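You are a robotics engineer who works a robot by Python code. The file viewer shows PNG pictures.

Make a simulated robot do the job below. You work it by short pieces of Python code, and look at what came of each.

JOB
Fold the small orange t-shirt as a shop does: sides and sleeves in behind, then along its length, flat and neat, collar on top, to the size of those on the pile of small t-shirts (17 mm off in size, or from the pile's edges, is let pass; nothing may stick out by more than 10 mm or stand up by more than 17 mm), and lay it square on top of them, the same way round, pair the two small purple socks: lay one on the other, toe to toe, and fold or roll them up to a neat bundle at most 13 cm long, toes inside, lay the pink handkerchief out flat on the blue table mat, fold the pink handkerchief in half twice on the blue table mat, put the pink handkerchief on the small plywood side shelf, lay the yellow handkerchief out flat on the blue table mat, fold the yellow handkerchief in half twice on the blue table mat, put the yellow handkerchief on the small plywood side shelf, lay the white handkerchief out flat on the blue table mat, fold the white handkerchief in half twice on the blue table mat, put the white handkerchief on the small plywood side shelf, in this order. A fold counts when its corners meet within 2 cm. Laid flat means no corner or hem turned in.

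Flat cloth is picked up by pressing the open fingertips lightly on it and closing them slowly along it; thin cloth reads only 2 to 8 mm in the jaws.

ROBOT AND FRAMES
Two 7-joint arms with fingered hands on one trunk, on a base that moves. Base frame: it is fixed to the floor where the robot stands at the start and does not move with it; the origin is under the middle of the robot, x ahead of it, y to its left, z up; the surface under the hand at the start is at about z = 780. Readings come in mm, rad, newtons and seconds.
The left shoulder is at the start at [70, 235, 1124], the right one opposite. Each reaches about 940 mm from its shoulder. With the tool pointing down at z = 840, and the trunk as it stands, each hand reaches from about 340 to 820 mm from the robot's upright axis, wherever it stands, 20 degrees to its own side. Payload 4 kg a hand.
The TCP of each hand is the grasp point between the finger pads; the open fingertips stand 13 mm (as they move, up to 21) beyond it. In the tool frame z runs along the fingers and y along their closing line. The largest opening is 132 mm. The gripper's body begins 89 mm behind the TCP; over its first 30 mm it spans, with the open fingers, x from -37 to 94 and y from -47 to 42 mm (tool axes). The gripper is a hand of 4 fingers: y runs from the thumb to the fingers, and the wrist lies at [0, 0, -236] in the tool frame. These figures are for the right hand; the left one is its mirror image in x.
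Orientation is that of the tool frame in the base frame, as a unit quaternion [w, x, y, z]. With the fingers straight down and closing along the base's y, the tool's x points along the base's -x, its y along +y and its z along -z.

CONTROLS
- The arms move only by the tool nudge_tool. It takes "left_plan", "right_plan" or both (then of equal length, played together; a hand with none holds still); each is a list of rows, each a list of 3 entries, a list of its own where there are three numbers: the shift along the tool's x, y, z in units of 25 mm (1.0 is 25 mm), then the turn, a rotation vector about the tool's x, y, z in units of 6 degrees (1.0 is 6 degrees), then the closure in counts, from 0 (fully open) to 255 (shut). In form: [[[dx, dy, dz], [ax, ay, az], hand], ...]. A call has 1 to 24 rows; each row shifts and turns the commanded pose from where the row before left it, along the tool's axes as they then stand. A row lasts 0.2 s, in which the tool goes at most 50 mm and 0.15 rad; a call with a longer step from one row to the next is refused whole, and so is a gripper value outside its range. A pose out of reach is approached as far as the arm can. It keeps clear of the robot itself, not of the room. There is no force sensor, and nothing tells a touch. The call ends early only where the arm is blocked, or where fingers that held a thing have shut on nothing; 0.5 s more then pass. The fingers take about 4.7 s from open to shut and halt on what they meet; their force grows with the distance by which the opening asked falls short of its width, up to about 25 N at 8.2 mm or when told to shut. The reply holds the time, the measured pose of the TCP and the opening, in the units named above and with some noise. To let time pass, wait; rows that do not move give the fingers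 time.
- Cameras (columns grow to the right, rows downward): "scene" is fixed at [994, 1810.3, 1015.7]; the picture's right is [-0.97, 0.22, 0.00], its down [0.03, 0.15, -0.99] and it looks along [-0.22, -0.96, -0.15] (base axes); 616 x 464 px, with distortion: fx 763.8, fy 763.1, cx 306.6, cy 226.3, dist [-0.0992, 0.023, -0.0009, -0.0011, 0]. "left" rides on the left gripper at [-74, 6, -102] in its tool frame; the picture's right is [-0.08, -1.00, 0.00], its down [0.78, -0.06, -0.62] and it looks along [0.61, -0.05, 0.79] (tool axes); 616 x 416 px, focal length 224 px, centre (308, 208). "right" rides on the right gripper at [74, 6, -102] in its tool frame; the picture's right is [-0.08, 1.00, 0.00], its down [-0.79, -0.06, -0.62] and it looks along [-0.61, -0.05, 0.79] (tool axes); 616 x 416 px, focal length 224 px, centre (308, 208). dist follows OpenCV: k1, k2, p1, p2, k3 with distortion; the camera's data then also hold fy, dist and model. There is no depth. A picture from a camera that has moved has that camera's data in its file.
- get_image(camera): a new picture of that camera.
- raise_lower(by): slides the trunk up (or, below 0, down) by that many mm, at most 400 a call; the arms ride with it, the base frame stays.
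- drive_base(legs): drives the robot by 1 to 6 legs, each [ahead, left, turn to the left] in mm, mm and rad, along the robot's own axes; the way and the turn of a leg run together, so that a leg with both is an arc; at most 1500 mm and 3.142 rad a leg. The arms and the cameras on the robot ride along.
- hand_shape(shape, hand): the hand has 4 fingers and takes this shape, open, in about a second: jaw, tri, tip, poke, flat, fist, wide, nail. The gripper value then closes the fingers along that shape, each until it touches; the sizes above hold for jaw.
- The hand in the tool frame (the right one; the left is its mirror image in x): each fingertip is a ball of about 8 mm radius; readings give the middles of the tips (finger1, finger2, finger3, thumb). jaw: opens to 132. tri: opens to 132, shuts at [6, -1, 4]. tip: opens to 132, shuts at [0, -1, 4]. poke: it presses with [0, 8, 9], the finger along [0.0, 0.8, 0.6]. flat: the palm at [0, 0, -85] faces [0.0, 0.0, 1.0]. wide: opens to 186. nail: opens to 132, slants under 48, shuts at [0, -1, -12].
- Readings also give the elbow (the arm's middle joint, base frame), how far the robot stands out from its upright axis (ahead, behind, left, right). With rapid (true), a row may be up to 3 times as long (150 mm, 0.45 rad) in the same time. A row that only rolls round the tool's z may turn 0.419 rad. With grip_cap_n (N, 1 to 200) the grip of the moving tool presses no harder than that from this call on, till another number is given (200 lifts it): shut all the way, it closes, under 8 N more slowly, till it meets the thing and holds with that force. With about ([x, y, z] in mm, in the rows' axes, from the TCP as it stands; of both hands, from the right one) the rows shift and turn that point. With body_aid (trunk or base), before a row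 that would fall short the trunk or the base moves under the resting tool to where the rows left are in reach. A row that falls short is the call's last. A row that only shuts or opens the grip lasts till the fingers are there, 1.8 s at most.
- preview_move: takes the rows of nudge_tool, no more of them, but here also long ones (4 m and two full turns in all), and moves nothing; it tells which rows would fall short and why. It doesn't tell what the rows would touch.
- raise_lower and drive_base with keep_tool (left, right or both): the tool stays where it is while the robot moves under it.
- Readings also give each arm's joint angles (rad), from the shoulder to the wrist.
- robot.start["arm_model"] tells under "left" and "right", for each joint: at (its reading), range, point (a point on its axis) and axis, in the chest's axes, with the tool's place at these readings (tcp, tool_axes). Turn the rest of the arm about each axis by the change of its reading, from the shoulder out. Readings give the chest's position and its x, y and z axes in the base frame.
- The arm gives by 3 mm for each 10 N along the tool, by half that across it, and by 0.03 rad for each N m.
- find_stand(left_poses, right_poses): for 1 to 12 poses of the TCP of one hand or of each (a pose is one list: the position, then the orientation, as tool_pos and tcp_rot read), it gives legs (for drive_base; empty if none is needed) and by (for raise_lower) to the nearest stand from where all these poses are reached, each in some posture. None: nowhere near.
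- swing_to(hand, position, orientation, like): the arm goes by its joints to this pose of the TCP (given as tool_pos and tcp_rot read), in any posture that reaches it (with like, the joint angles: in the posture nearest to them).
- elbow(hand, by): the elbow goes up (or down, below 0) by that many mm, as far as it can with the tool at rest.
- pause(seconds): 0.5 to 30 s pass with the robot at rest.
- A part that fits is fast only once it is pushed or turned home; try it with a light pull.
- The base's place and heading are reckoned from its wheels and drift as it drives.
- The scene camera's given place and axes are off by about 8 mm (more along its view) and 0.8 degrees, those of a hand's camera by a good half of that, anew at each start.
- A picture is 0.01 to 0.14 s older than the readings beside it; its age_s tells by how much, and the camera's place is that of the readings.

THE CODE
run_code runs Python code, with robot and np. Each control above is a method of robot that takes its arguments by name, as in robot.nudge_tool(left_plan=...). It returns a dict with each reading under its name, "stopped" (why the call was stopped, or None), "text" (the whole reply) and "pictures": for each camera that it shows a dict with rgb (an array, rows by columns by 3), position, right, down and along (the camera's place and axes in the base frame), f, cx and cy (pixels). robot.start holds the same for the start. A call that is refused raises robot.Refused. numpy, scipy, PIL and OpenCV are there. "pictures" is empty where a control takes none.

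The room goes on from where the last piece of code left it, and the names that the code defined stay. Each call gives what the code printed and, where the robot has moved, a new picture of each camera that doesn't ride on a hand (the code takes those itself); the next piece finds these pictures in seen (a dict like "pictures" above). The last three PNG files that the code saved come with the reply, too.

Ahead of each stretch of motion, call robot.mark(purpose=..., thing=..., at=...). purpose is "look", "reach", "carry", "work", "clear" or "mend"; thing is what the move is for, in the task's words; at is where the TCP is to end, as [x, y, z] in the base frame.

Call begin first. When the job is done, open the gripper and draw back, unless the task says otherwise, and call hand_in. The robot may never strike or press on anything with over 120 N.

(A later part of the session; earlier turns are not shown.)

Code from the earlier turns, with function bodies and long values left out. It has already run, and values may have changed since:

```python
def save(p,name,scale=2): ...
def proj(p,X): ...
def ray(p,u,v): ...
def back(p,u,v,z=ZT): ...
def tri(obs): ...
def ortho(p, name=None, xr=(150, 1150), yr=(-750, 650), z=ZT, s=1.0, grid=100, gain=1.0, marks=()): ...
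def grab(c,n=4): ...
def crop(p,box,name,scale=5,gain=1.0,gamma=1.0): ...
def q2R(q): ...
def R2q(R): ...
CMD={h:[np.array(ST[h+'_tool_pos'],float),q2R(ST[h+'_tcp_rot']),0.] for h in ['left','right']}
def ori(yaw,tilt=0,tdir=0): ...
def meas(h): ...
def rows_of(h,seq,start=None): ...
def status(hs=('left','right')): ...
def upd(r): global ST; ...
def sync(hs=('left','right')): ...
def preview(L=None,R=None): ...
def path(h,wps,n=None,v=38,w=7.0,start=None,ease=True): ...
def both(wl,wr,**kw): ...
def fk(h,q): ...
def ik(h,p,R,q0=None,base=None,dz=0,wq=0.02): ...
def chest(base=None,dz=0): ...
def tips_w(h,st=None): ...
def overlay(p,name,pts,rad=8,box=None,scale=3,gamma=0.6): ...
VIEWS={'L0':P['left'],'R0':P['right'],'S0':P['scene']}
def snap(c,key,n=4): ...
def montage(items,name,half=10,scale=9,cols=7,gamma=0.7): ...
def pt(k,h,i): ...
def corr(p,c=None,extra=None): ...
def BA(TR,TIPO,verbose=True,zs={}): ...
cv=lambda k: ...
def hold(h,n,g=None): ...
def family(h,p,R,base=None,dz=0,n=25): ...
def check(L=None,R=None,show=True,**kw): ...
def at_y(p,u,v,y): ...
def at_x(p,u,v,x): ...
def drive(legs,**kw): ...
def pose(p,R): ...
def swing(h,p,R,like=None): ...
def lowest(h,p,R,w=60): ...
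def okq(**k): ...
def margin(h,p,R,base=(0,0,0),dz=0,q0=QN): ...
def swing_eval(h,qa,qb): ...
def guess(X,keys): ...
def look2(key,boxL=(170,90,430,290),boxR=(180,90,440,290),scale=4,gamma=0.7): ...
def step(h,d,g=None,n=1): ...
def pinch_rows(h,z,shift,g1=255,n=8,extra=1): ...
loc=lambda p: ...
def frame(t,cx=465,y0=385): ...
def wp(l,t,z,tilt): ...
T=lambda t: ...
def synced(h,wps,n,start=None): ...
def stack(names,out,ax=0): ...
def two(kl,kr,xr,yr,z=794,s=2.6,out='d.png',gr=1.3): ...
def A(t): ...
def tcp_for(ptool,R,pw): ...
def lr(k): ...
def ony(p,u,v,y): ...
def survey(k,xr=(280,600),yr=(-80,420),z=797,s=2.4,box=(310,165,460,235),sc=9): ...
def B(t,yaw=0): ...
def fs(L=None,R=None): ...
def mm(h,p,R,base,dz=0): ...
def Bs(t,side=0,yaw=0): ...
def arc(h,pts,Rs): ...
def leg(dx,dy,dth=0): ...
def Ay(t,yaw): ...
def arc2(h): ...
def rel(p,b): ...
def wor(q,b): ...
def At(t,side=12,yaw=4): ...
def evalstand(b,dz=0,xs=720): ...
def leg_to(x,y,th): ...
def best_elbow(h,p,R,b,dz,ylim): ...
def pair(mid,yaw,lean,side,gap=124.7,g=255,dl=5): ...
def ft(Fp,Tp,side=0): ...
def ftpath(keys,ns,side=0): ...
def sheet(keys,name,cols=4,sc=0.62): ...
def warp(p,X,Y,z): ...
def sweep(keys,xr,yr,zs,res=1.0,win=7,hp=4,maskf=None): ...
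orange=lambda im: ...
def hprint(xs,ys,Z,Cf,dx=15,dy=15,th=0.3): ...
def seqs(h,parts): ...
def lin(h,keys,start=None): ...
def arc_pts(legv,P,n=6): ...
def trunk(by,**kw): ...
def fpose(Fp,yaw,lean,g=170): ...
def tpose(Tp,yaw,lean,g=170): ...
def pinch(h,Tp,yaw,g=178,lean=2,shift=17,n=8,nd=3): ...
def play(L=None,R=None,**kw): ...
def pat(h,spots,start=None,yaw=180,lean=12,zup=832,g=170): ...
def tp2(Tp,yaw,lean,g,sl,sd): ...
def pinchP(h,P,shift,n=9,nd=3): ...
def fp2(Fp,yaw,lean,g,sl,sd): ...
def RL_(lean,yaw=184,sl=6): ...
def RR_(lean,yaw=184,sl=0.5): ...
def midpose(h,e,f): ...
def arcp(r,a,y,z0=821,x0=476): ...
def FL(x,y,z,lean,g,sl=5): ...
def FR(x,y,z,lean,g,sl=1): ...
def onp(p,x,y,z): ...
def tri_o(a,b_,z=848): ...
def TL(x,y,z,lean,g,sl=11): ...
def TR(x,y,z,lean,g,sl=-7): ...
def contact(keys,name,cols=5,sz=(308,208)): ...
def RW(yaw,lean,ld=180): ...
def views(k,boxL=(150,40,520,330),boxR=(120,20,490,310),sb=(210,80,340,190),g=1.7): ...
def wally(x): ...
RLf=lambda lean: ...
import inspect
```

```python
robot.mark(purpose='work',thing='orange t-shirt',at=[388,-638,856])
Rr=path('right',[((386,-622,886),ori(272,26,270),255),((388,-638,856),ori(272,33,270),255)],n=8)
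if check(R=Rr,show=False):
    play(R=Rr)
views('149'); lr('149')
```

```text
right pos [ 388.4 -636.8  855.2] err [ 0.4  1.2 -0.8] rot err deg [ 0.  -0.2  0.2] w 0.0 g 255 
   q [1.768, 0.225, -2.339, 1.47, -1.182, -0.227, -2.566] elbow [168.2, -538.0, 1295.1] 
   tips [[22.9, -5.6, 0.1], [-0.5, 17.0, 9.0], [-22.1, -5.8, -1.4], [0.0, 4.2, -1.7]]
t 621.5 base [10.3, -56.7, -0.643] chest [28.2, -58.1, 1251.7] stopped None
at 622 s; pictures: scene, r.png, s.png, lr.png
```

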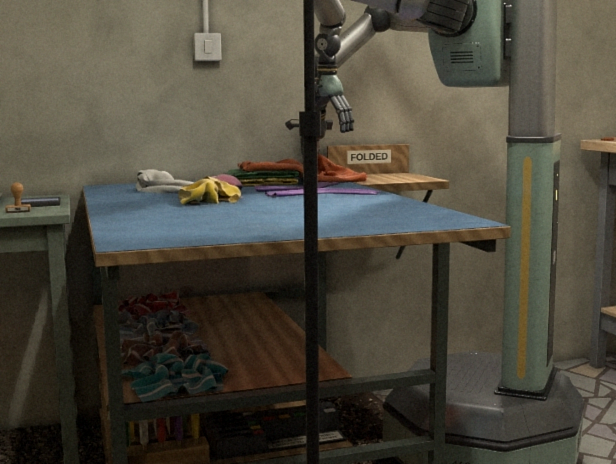

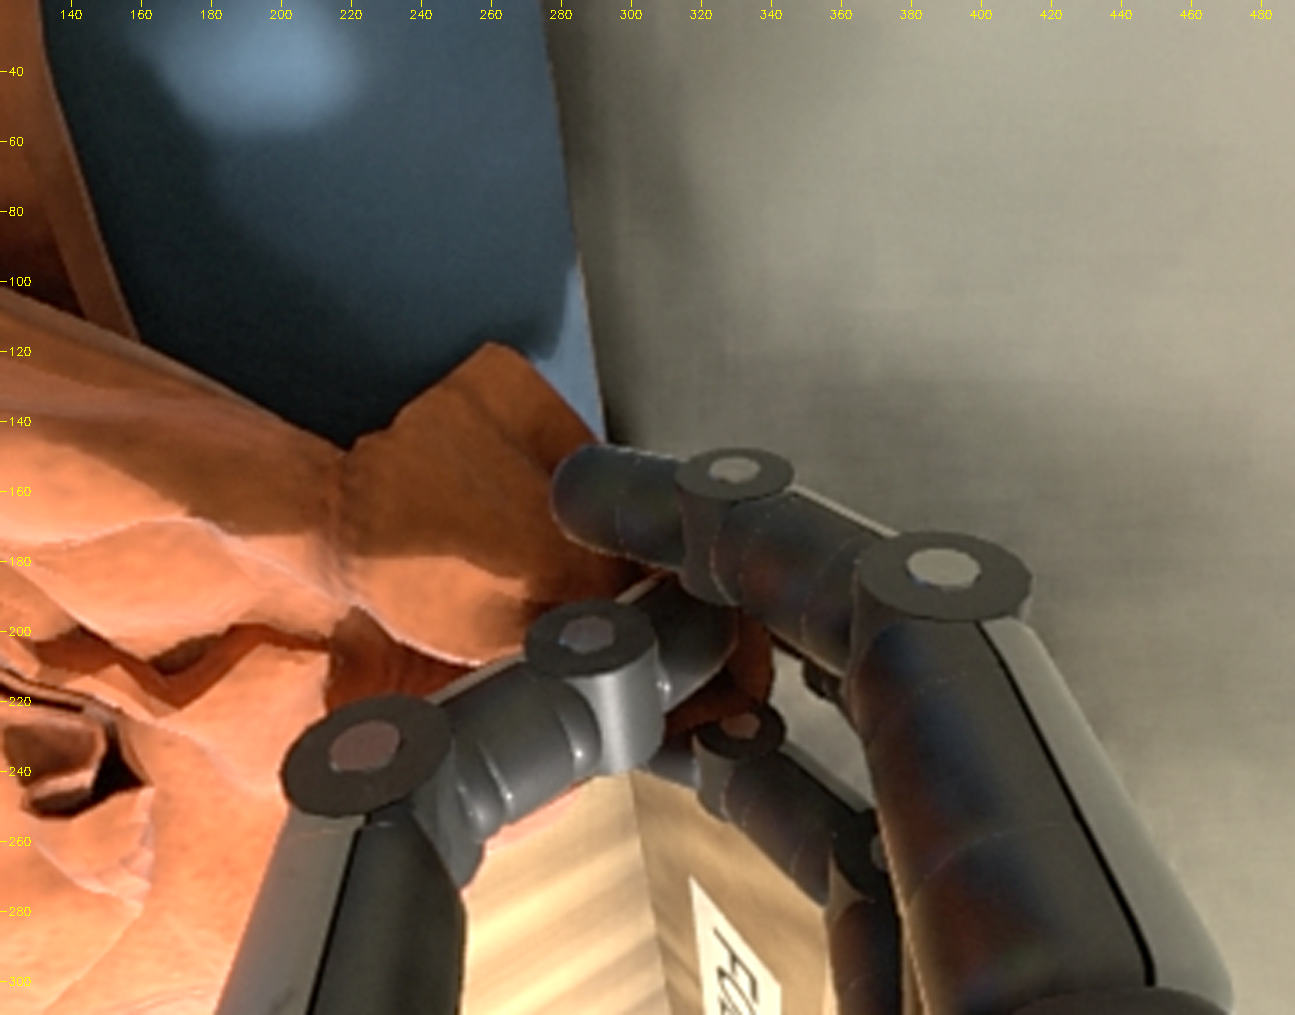

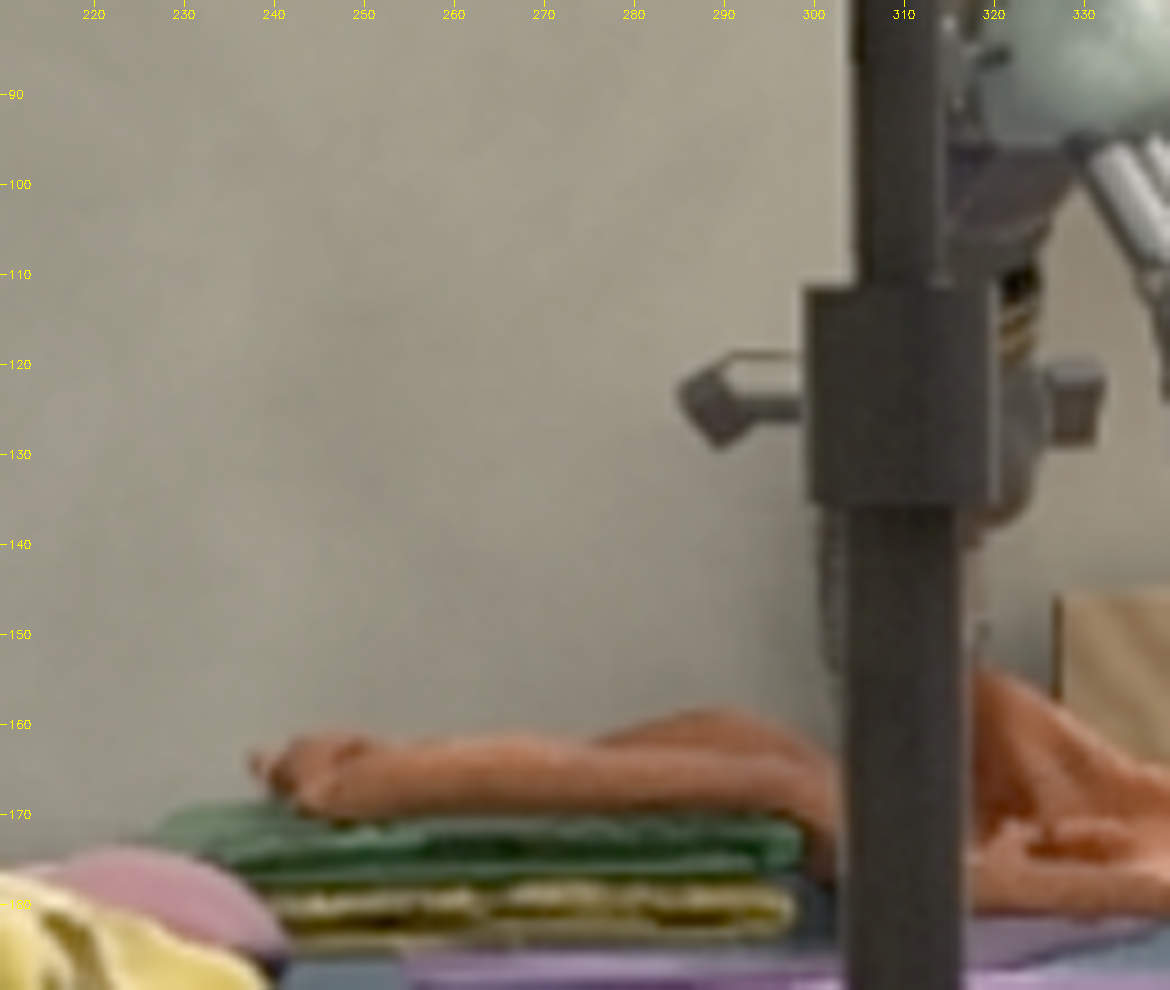

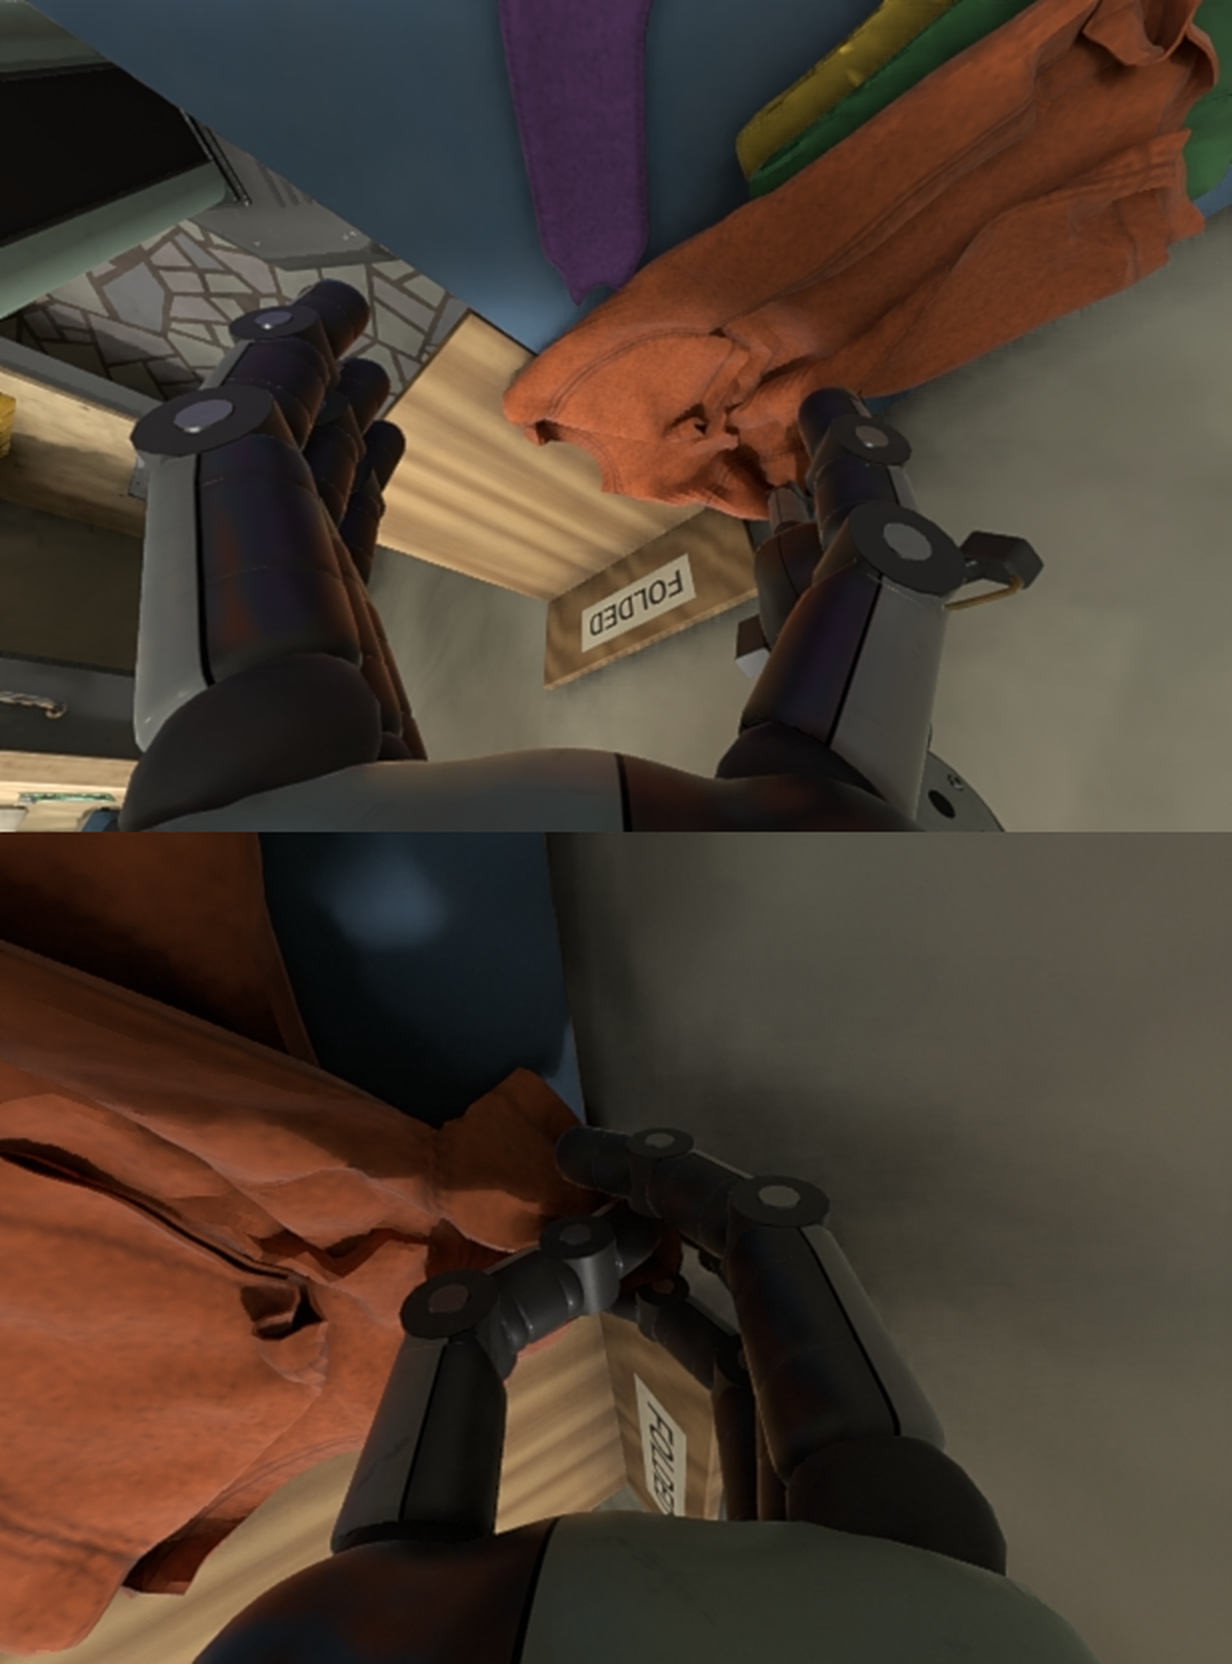

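```python
two('L149','R149',(200,560),(-680,-380),z=794,s=2.6)
crop(VIEWS['L149'],(240,120,460,290),'l.png',scale=6,gain=1.6,gamma=0.8)
```

```text
at 622 s; pictures: _b.png, d.png, l.png
```

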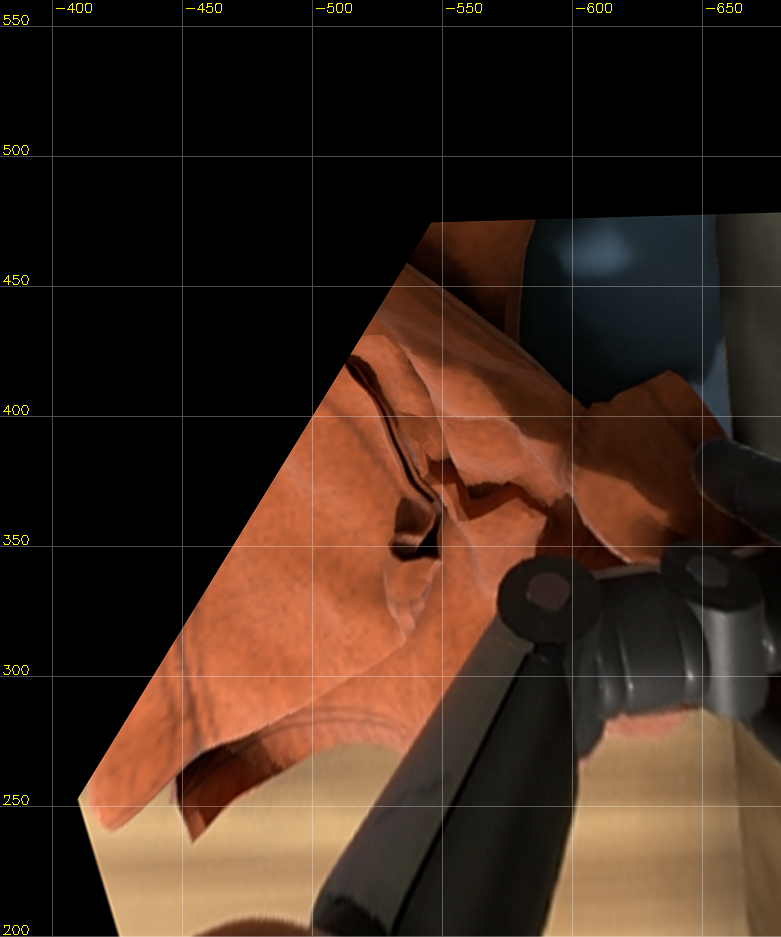

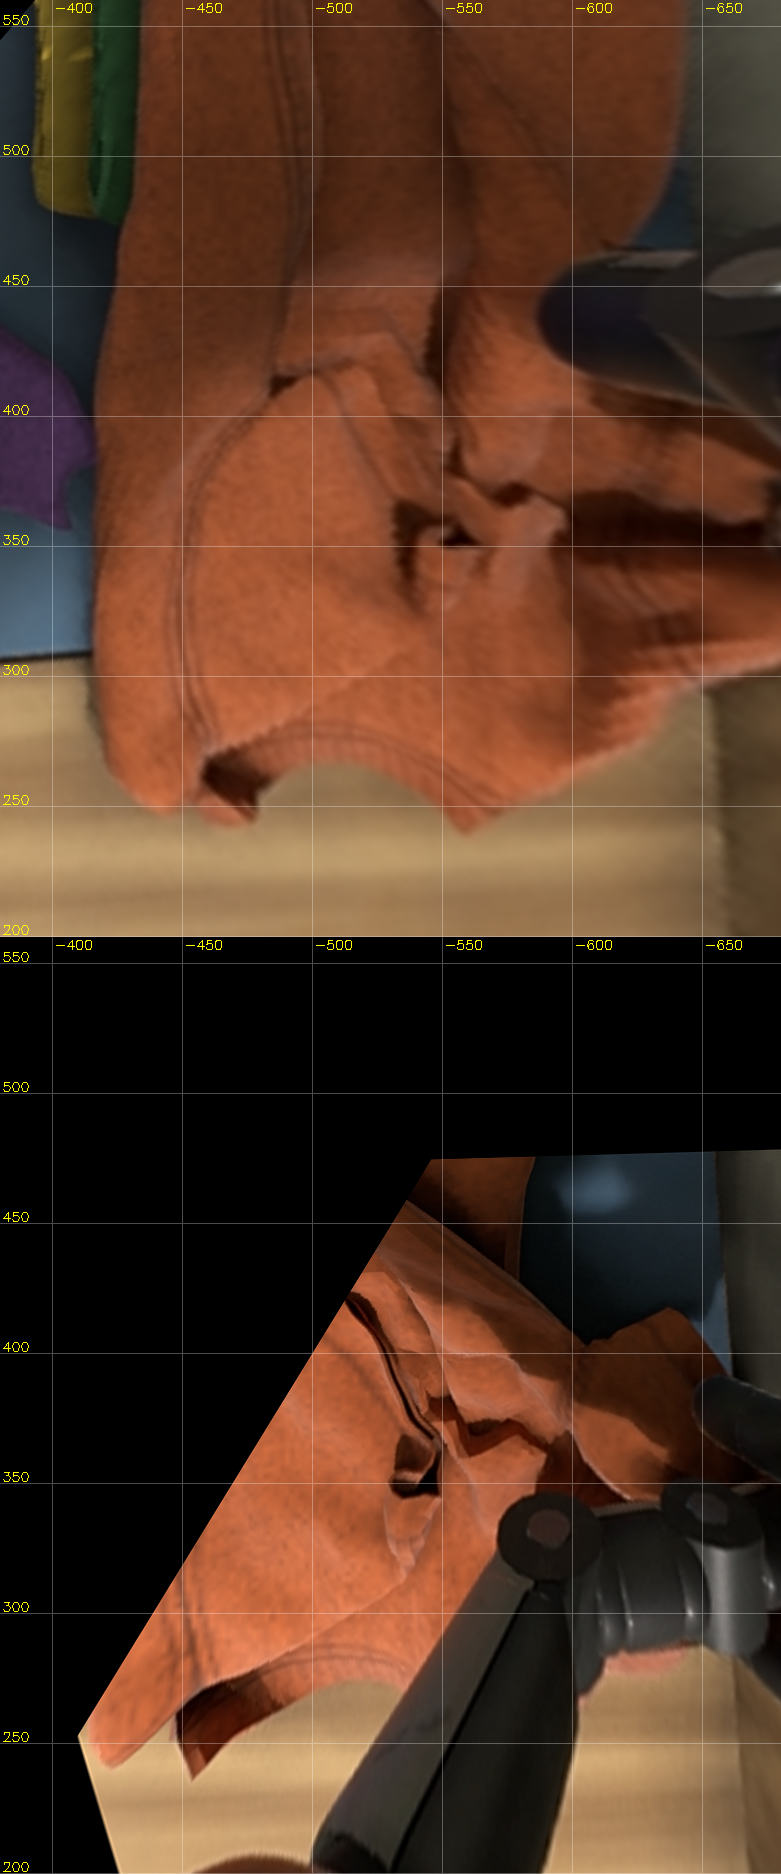

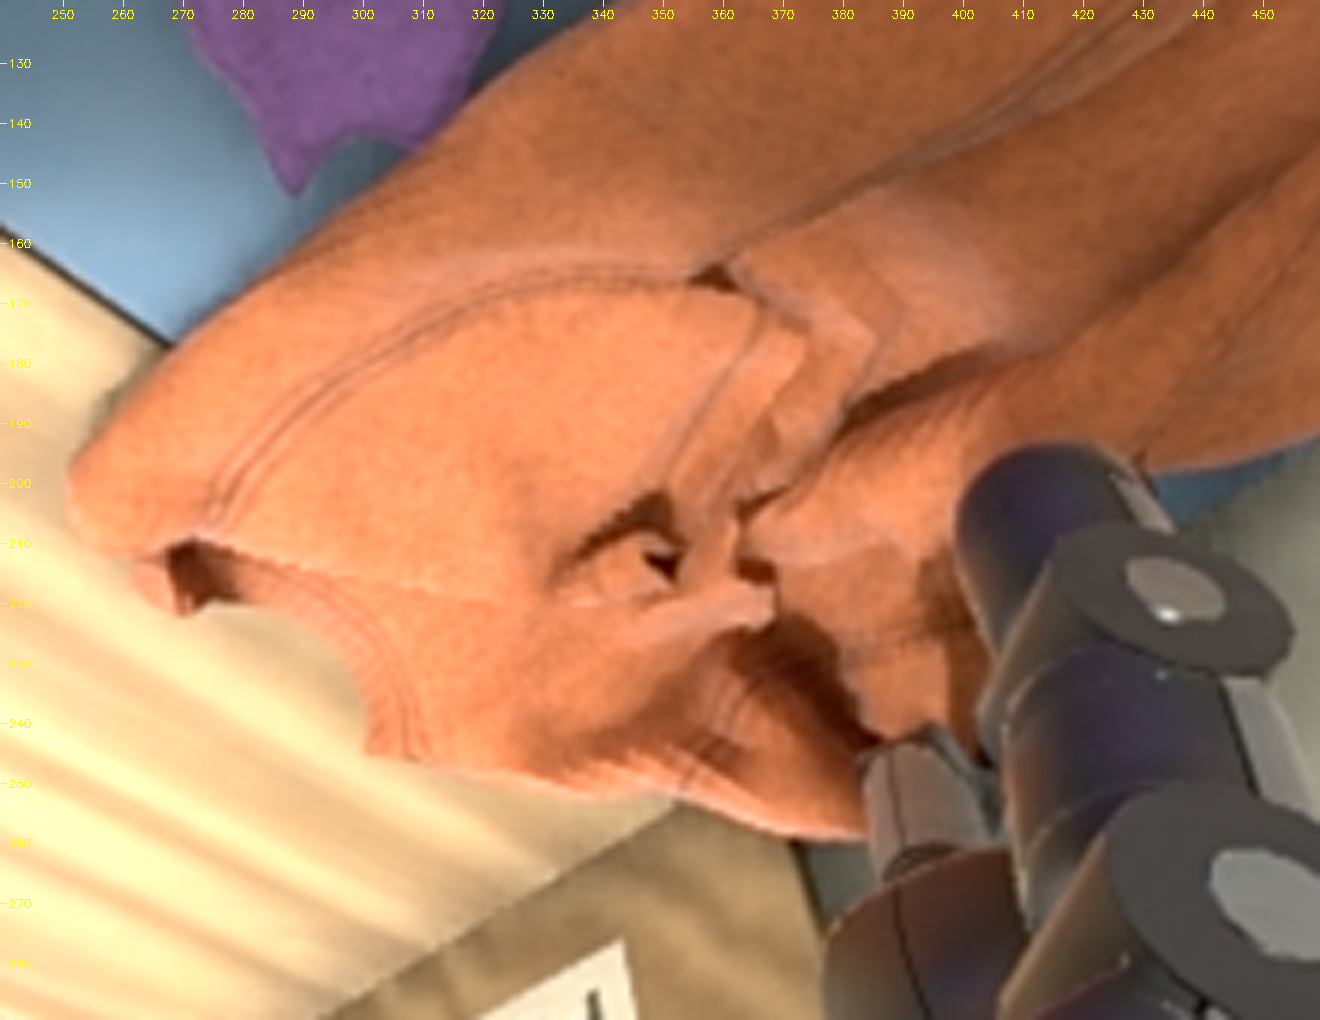

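```python
robot.mark(purpose='work',thing='orange t-shirt',at=[374,-545,842])
Rr=path('right',[((383,-606,868),ori(272,24,270),255),((377,-570,862),ori(271,15,270),255),((374,-545,842),ori(271,8,270),255)],n=10)
if check(R=Rr,show=False):
    play(R=Rr)
views('150'); two('L150','R150',(200,560),(-680,-380),z=800,s=2.6); lr('150')
```

```text
right pos [ 373.8 -543.6  841.9] err [-0.2  1.4 -0.1] rot err deg [-0.1  0.2  0.3] w 0.0 g 255 
   q [1.754, 0.384, -2.183, 1.576, -1.093, 0.042, -2.634] elbow [128.0, -570.9, 1292.7] 
   tips [[22.6, -8.2, 0.1], [-0.5, 17.0, 9.0], [-24.0, -7.8, -0.9], [0.0, 4.2, -1.7]]
t 624.4 base [10.3, -56.7, -0.643] chest [28.1, -58.1, 1251.7] stopped None
at 624 s; pictures: scene, _b.png, d.png, lr.png
```

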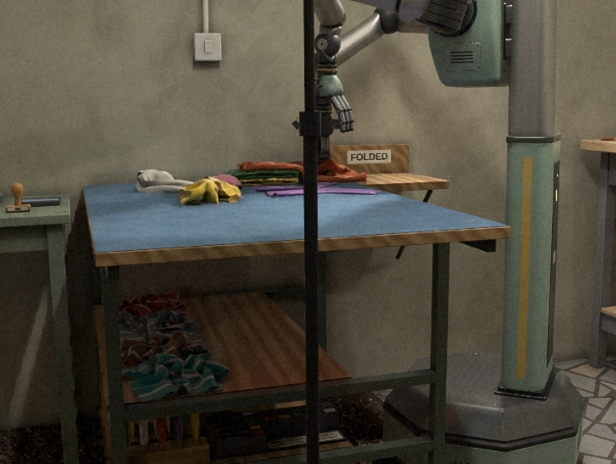

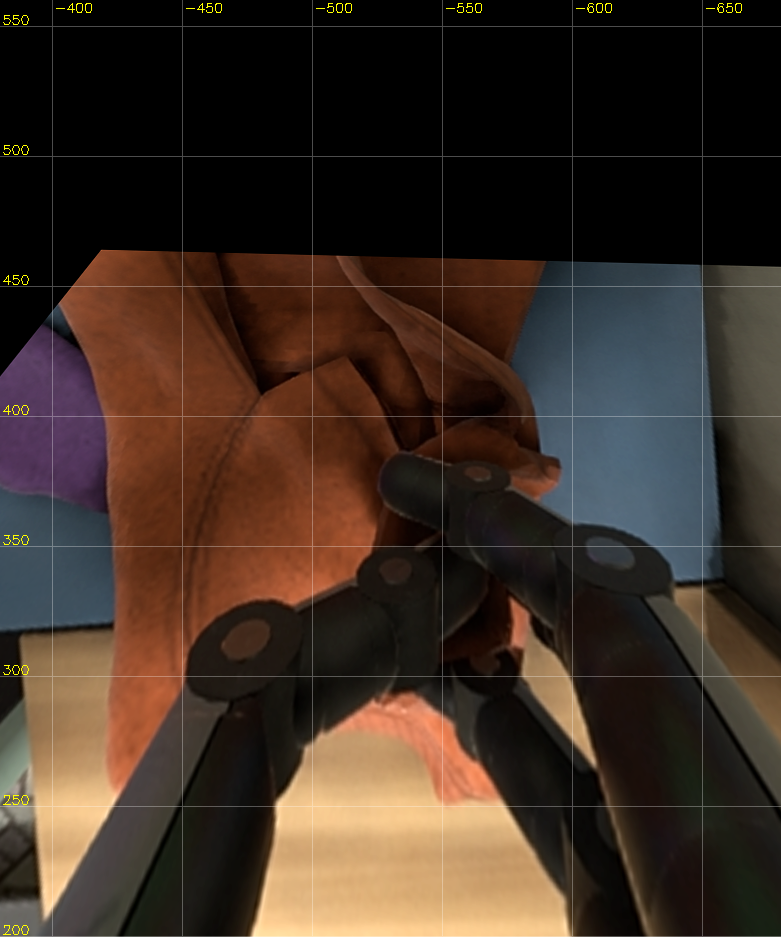

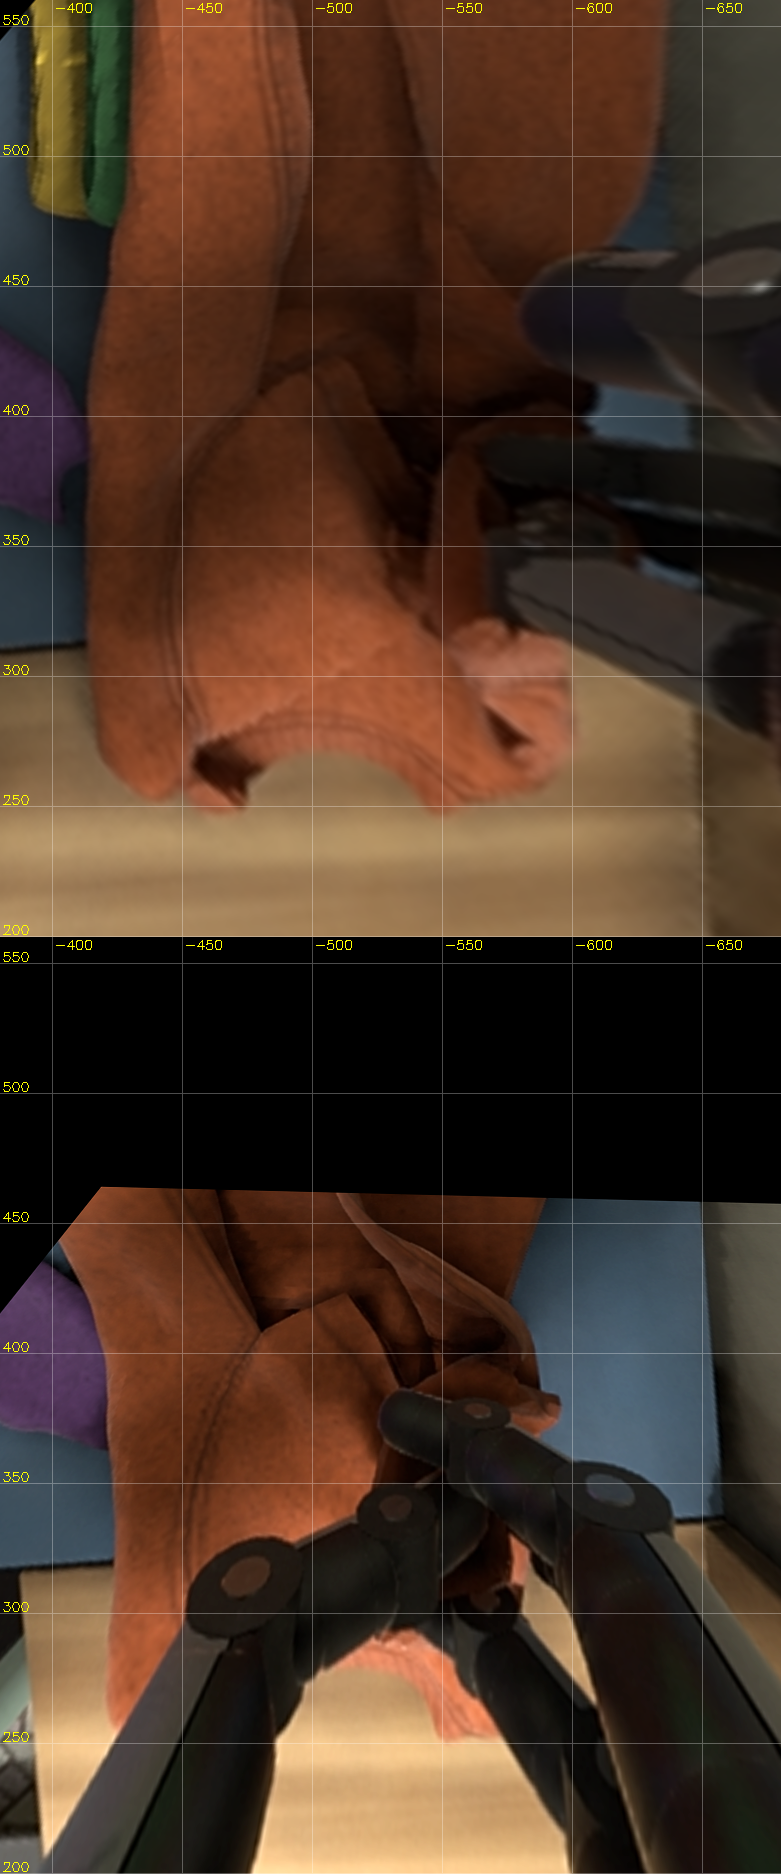

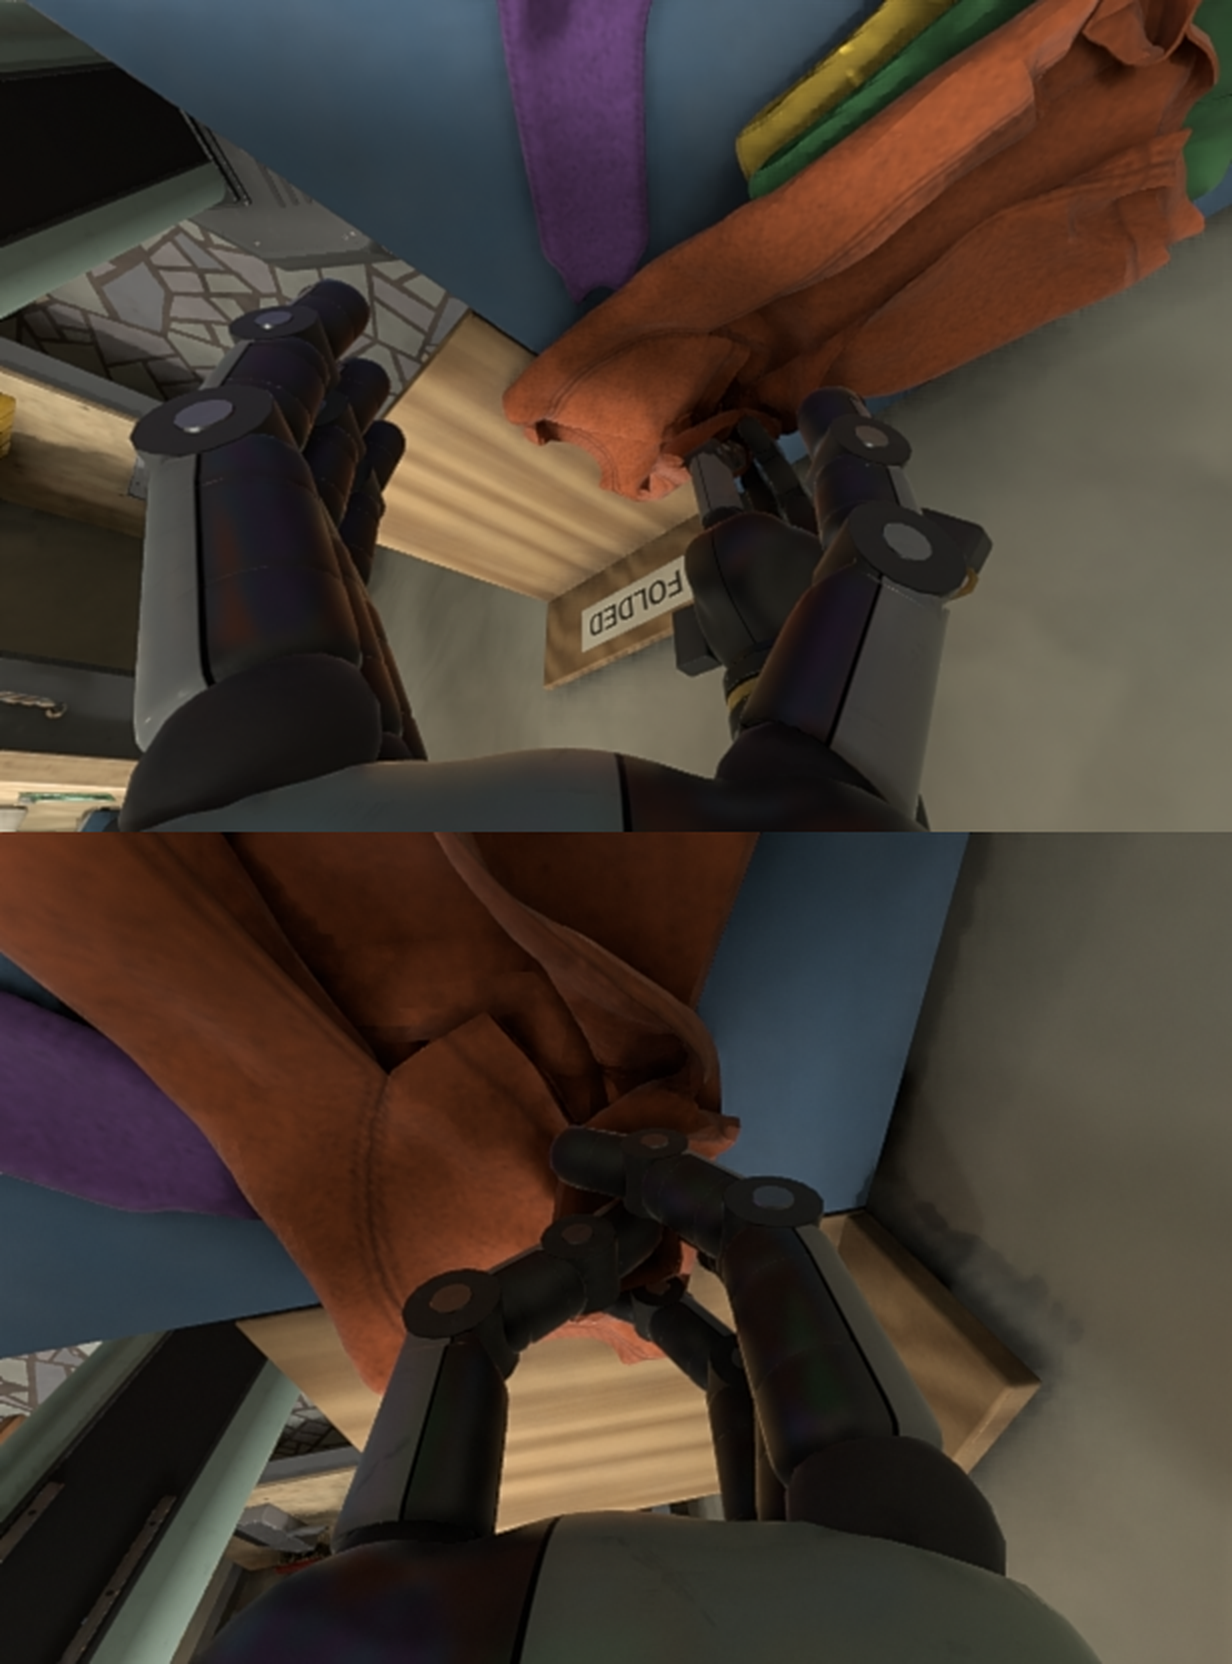

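```python
robot.mark(purpose='work',thing='orange t-shirt',at=[360,-512,832])
Rr=path('right',[((360,-512,832),ori(271,0,270),255)],n=5)
if check(R=Rr,show=False):
    play(R=Rr)
views('151'); two('L151','R151',(200,560),(-680,-380),z=800,s=2.6); lr('151')
```

```text
right pos [ 359.7 -511.5  832.1] err [-0.3  0.5  0.1] rot err deg [-0.  -0.   0.5] w 0.0 g 255 
   q [1.723, 0.45, -2.147, 1.627, -1.047, 0.105, -2.649] elbow [110.0, -583.9, 1281.9] 
   tips [[22.6, -8.2, 0.1], [-0.5, 17.0, 9.0], [-24.0, -7.8, -0.9], [0.0, 4.2, -1.7]]
t 625.9 base [10.3, -56.7, -0.643] chest [28.0, -58.1, 1251.7] stopped None
at 626 s; pictures: scene, _b.png, d.png, lr.png
```

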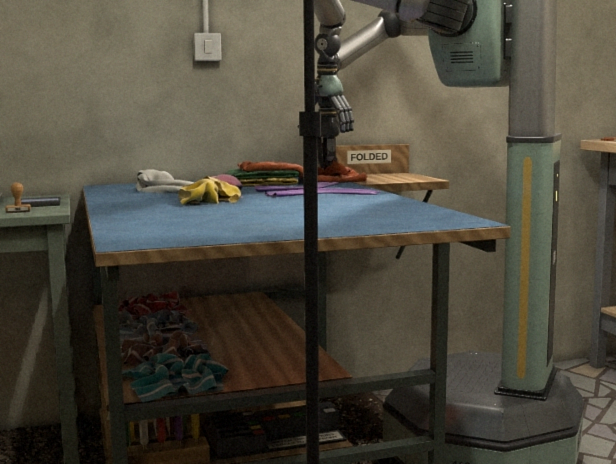

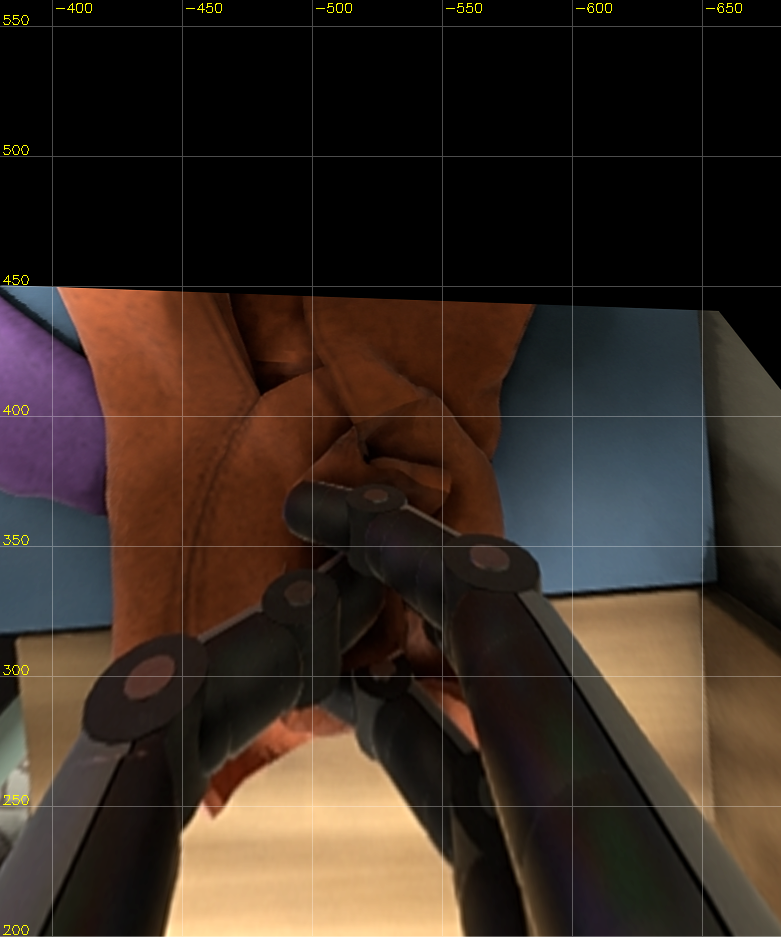

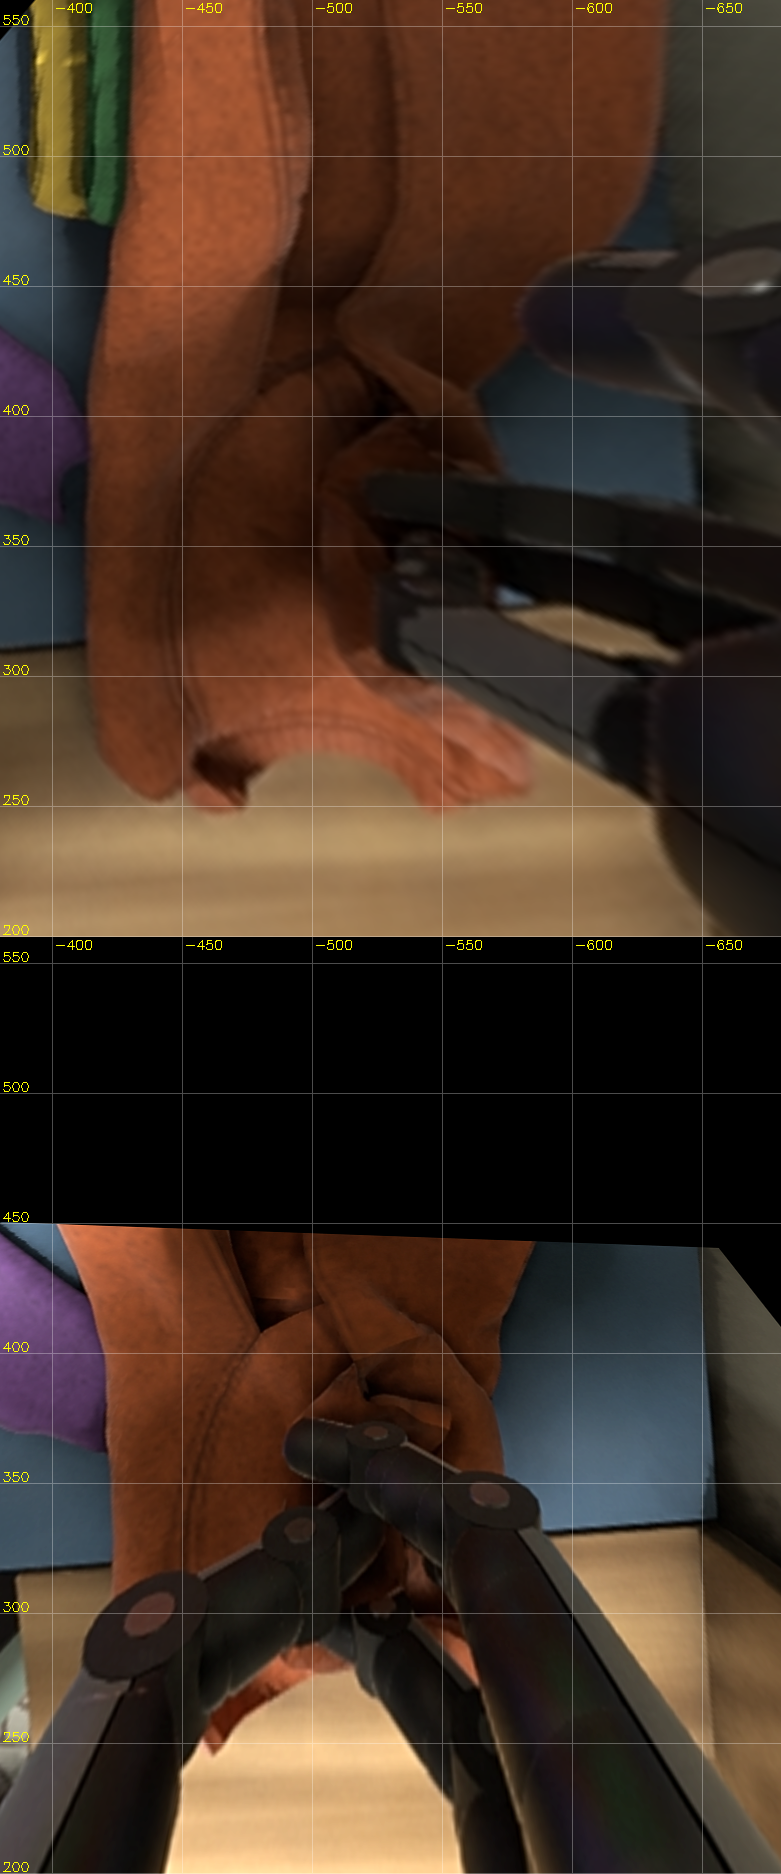

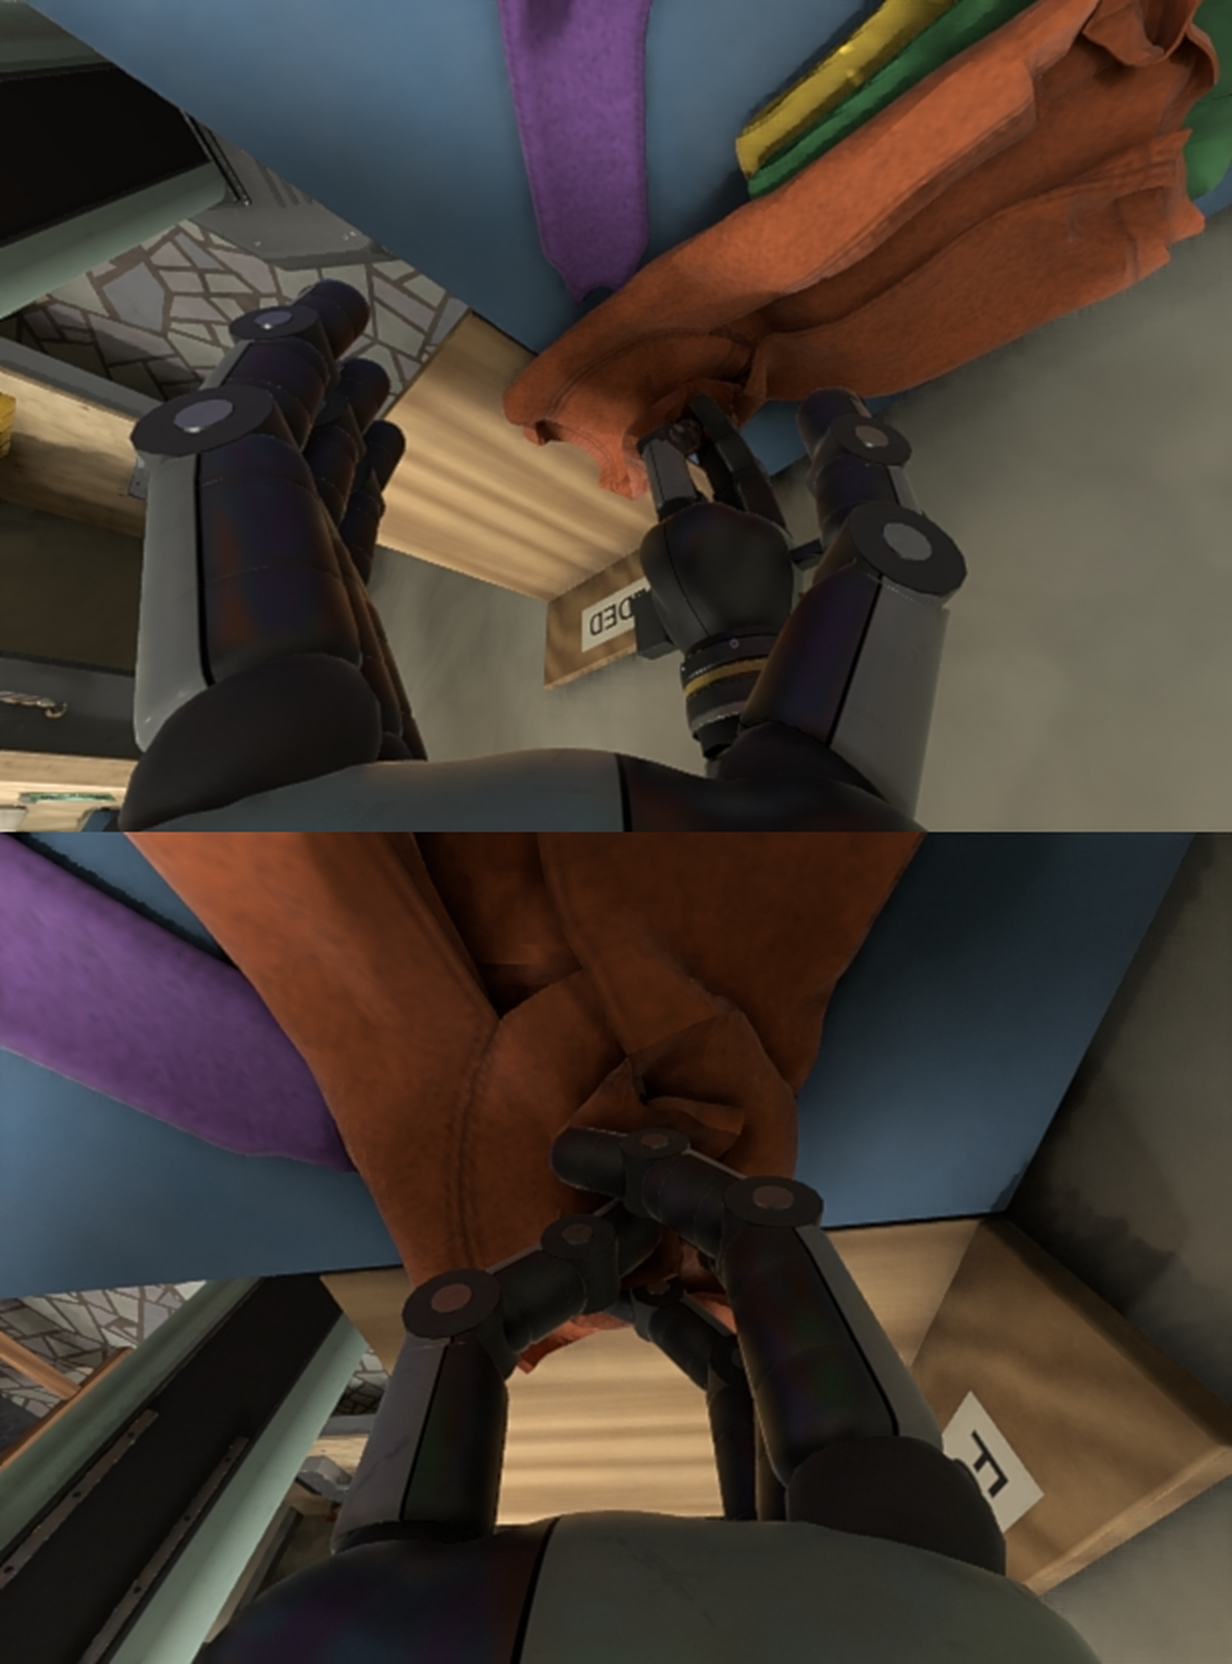

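```python
robot.mark(purpose='clear',thing='orange t-shirt',at=[366,-520,905])
p,R,g=CMD['right']
Rr=[(p,R,185)]+lin('right',[((360,-516,842),R,160,3),((366,-520,905),ori(271,4,270),90,6)],start=(p,R,185))
if check(R=Rr,show=False):
    play(R=Rr)
views('152'); two('L152','R152',(200,560),(-680,-380),z=800,s=2.6); lr('152')
```

```text
right pos [ 365.8 -519.6  905.1] err [-0.2  0.4  0.1] rot err deg [-0.   0.1  0.4] w 79.1 g 90.0 
   q [1.861, 0.449, -2.103, 1.693, -1.171, 0.148, -2.599] elbow [104.9, -579.0, 1327.0] 
   tips [[23.2, 49.0, 5.9], [0.7, 48.2, 4.9], [-22.8, 48.0, 4.5], [-0.3, -49.0, 3.7]]
t 629.0 base [10.3, -56.7, -0.643] chest [28.0, -58.1, 1251.7] stopped None
at 629 s; pictures: scene, _b.png, d.png, lr.png
```

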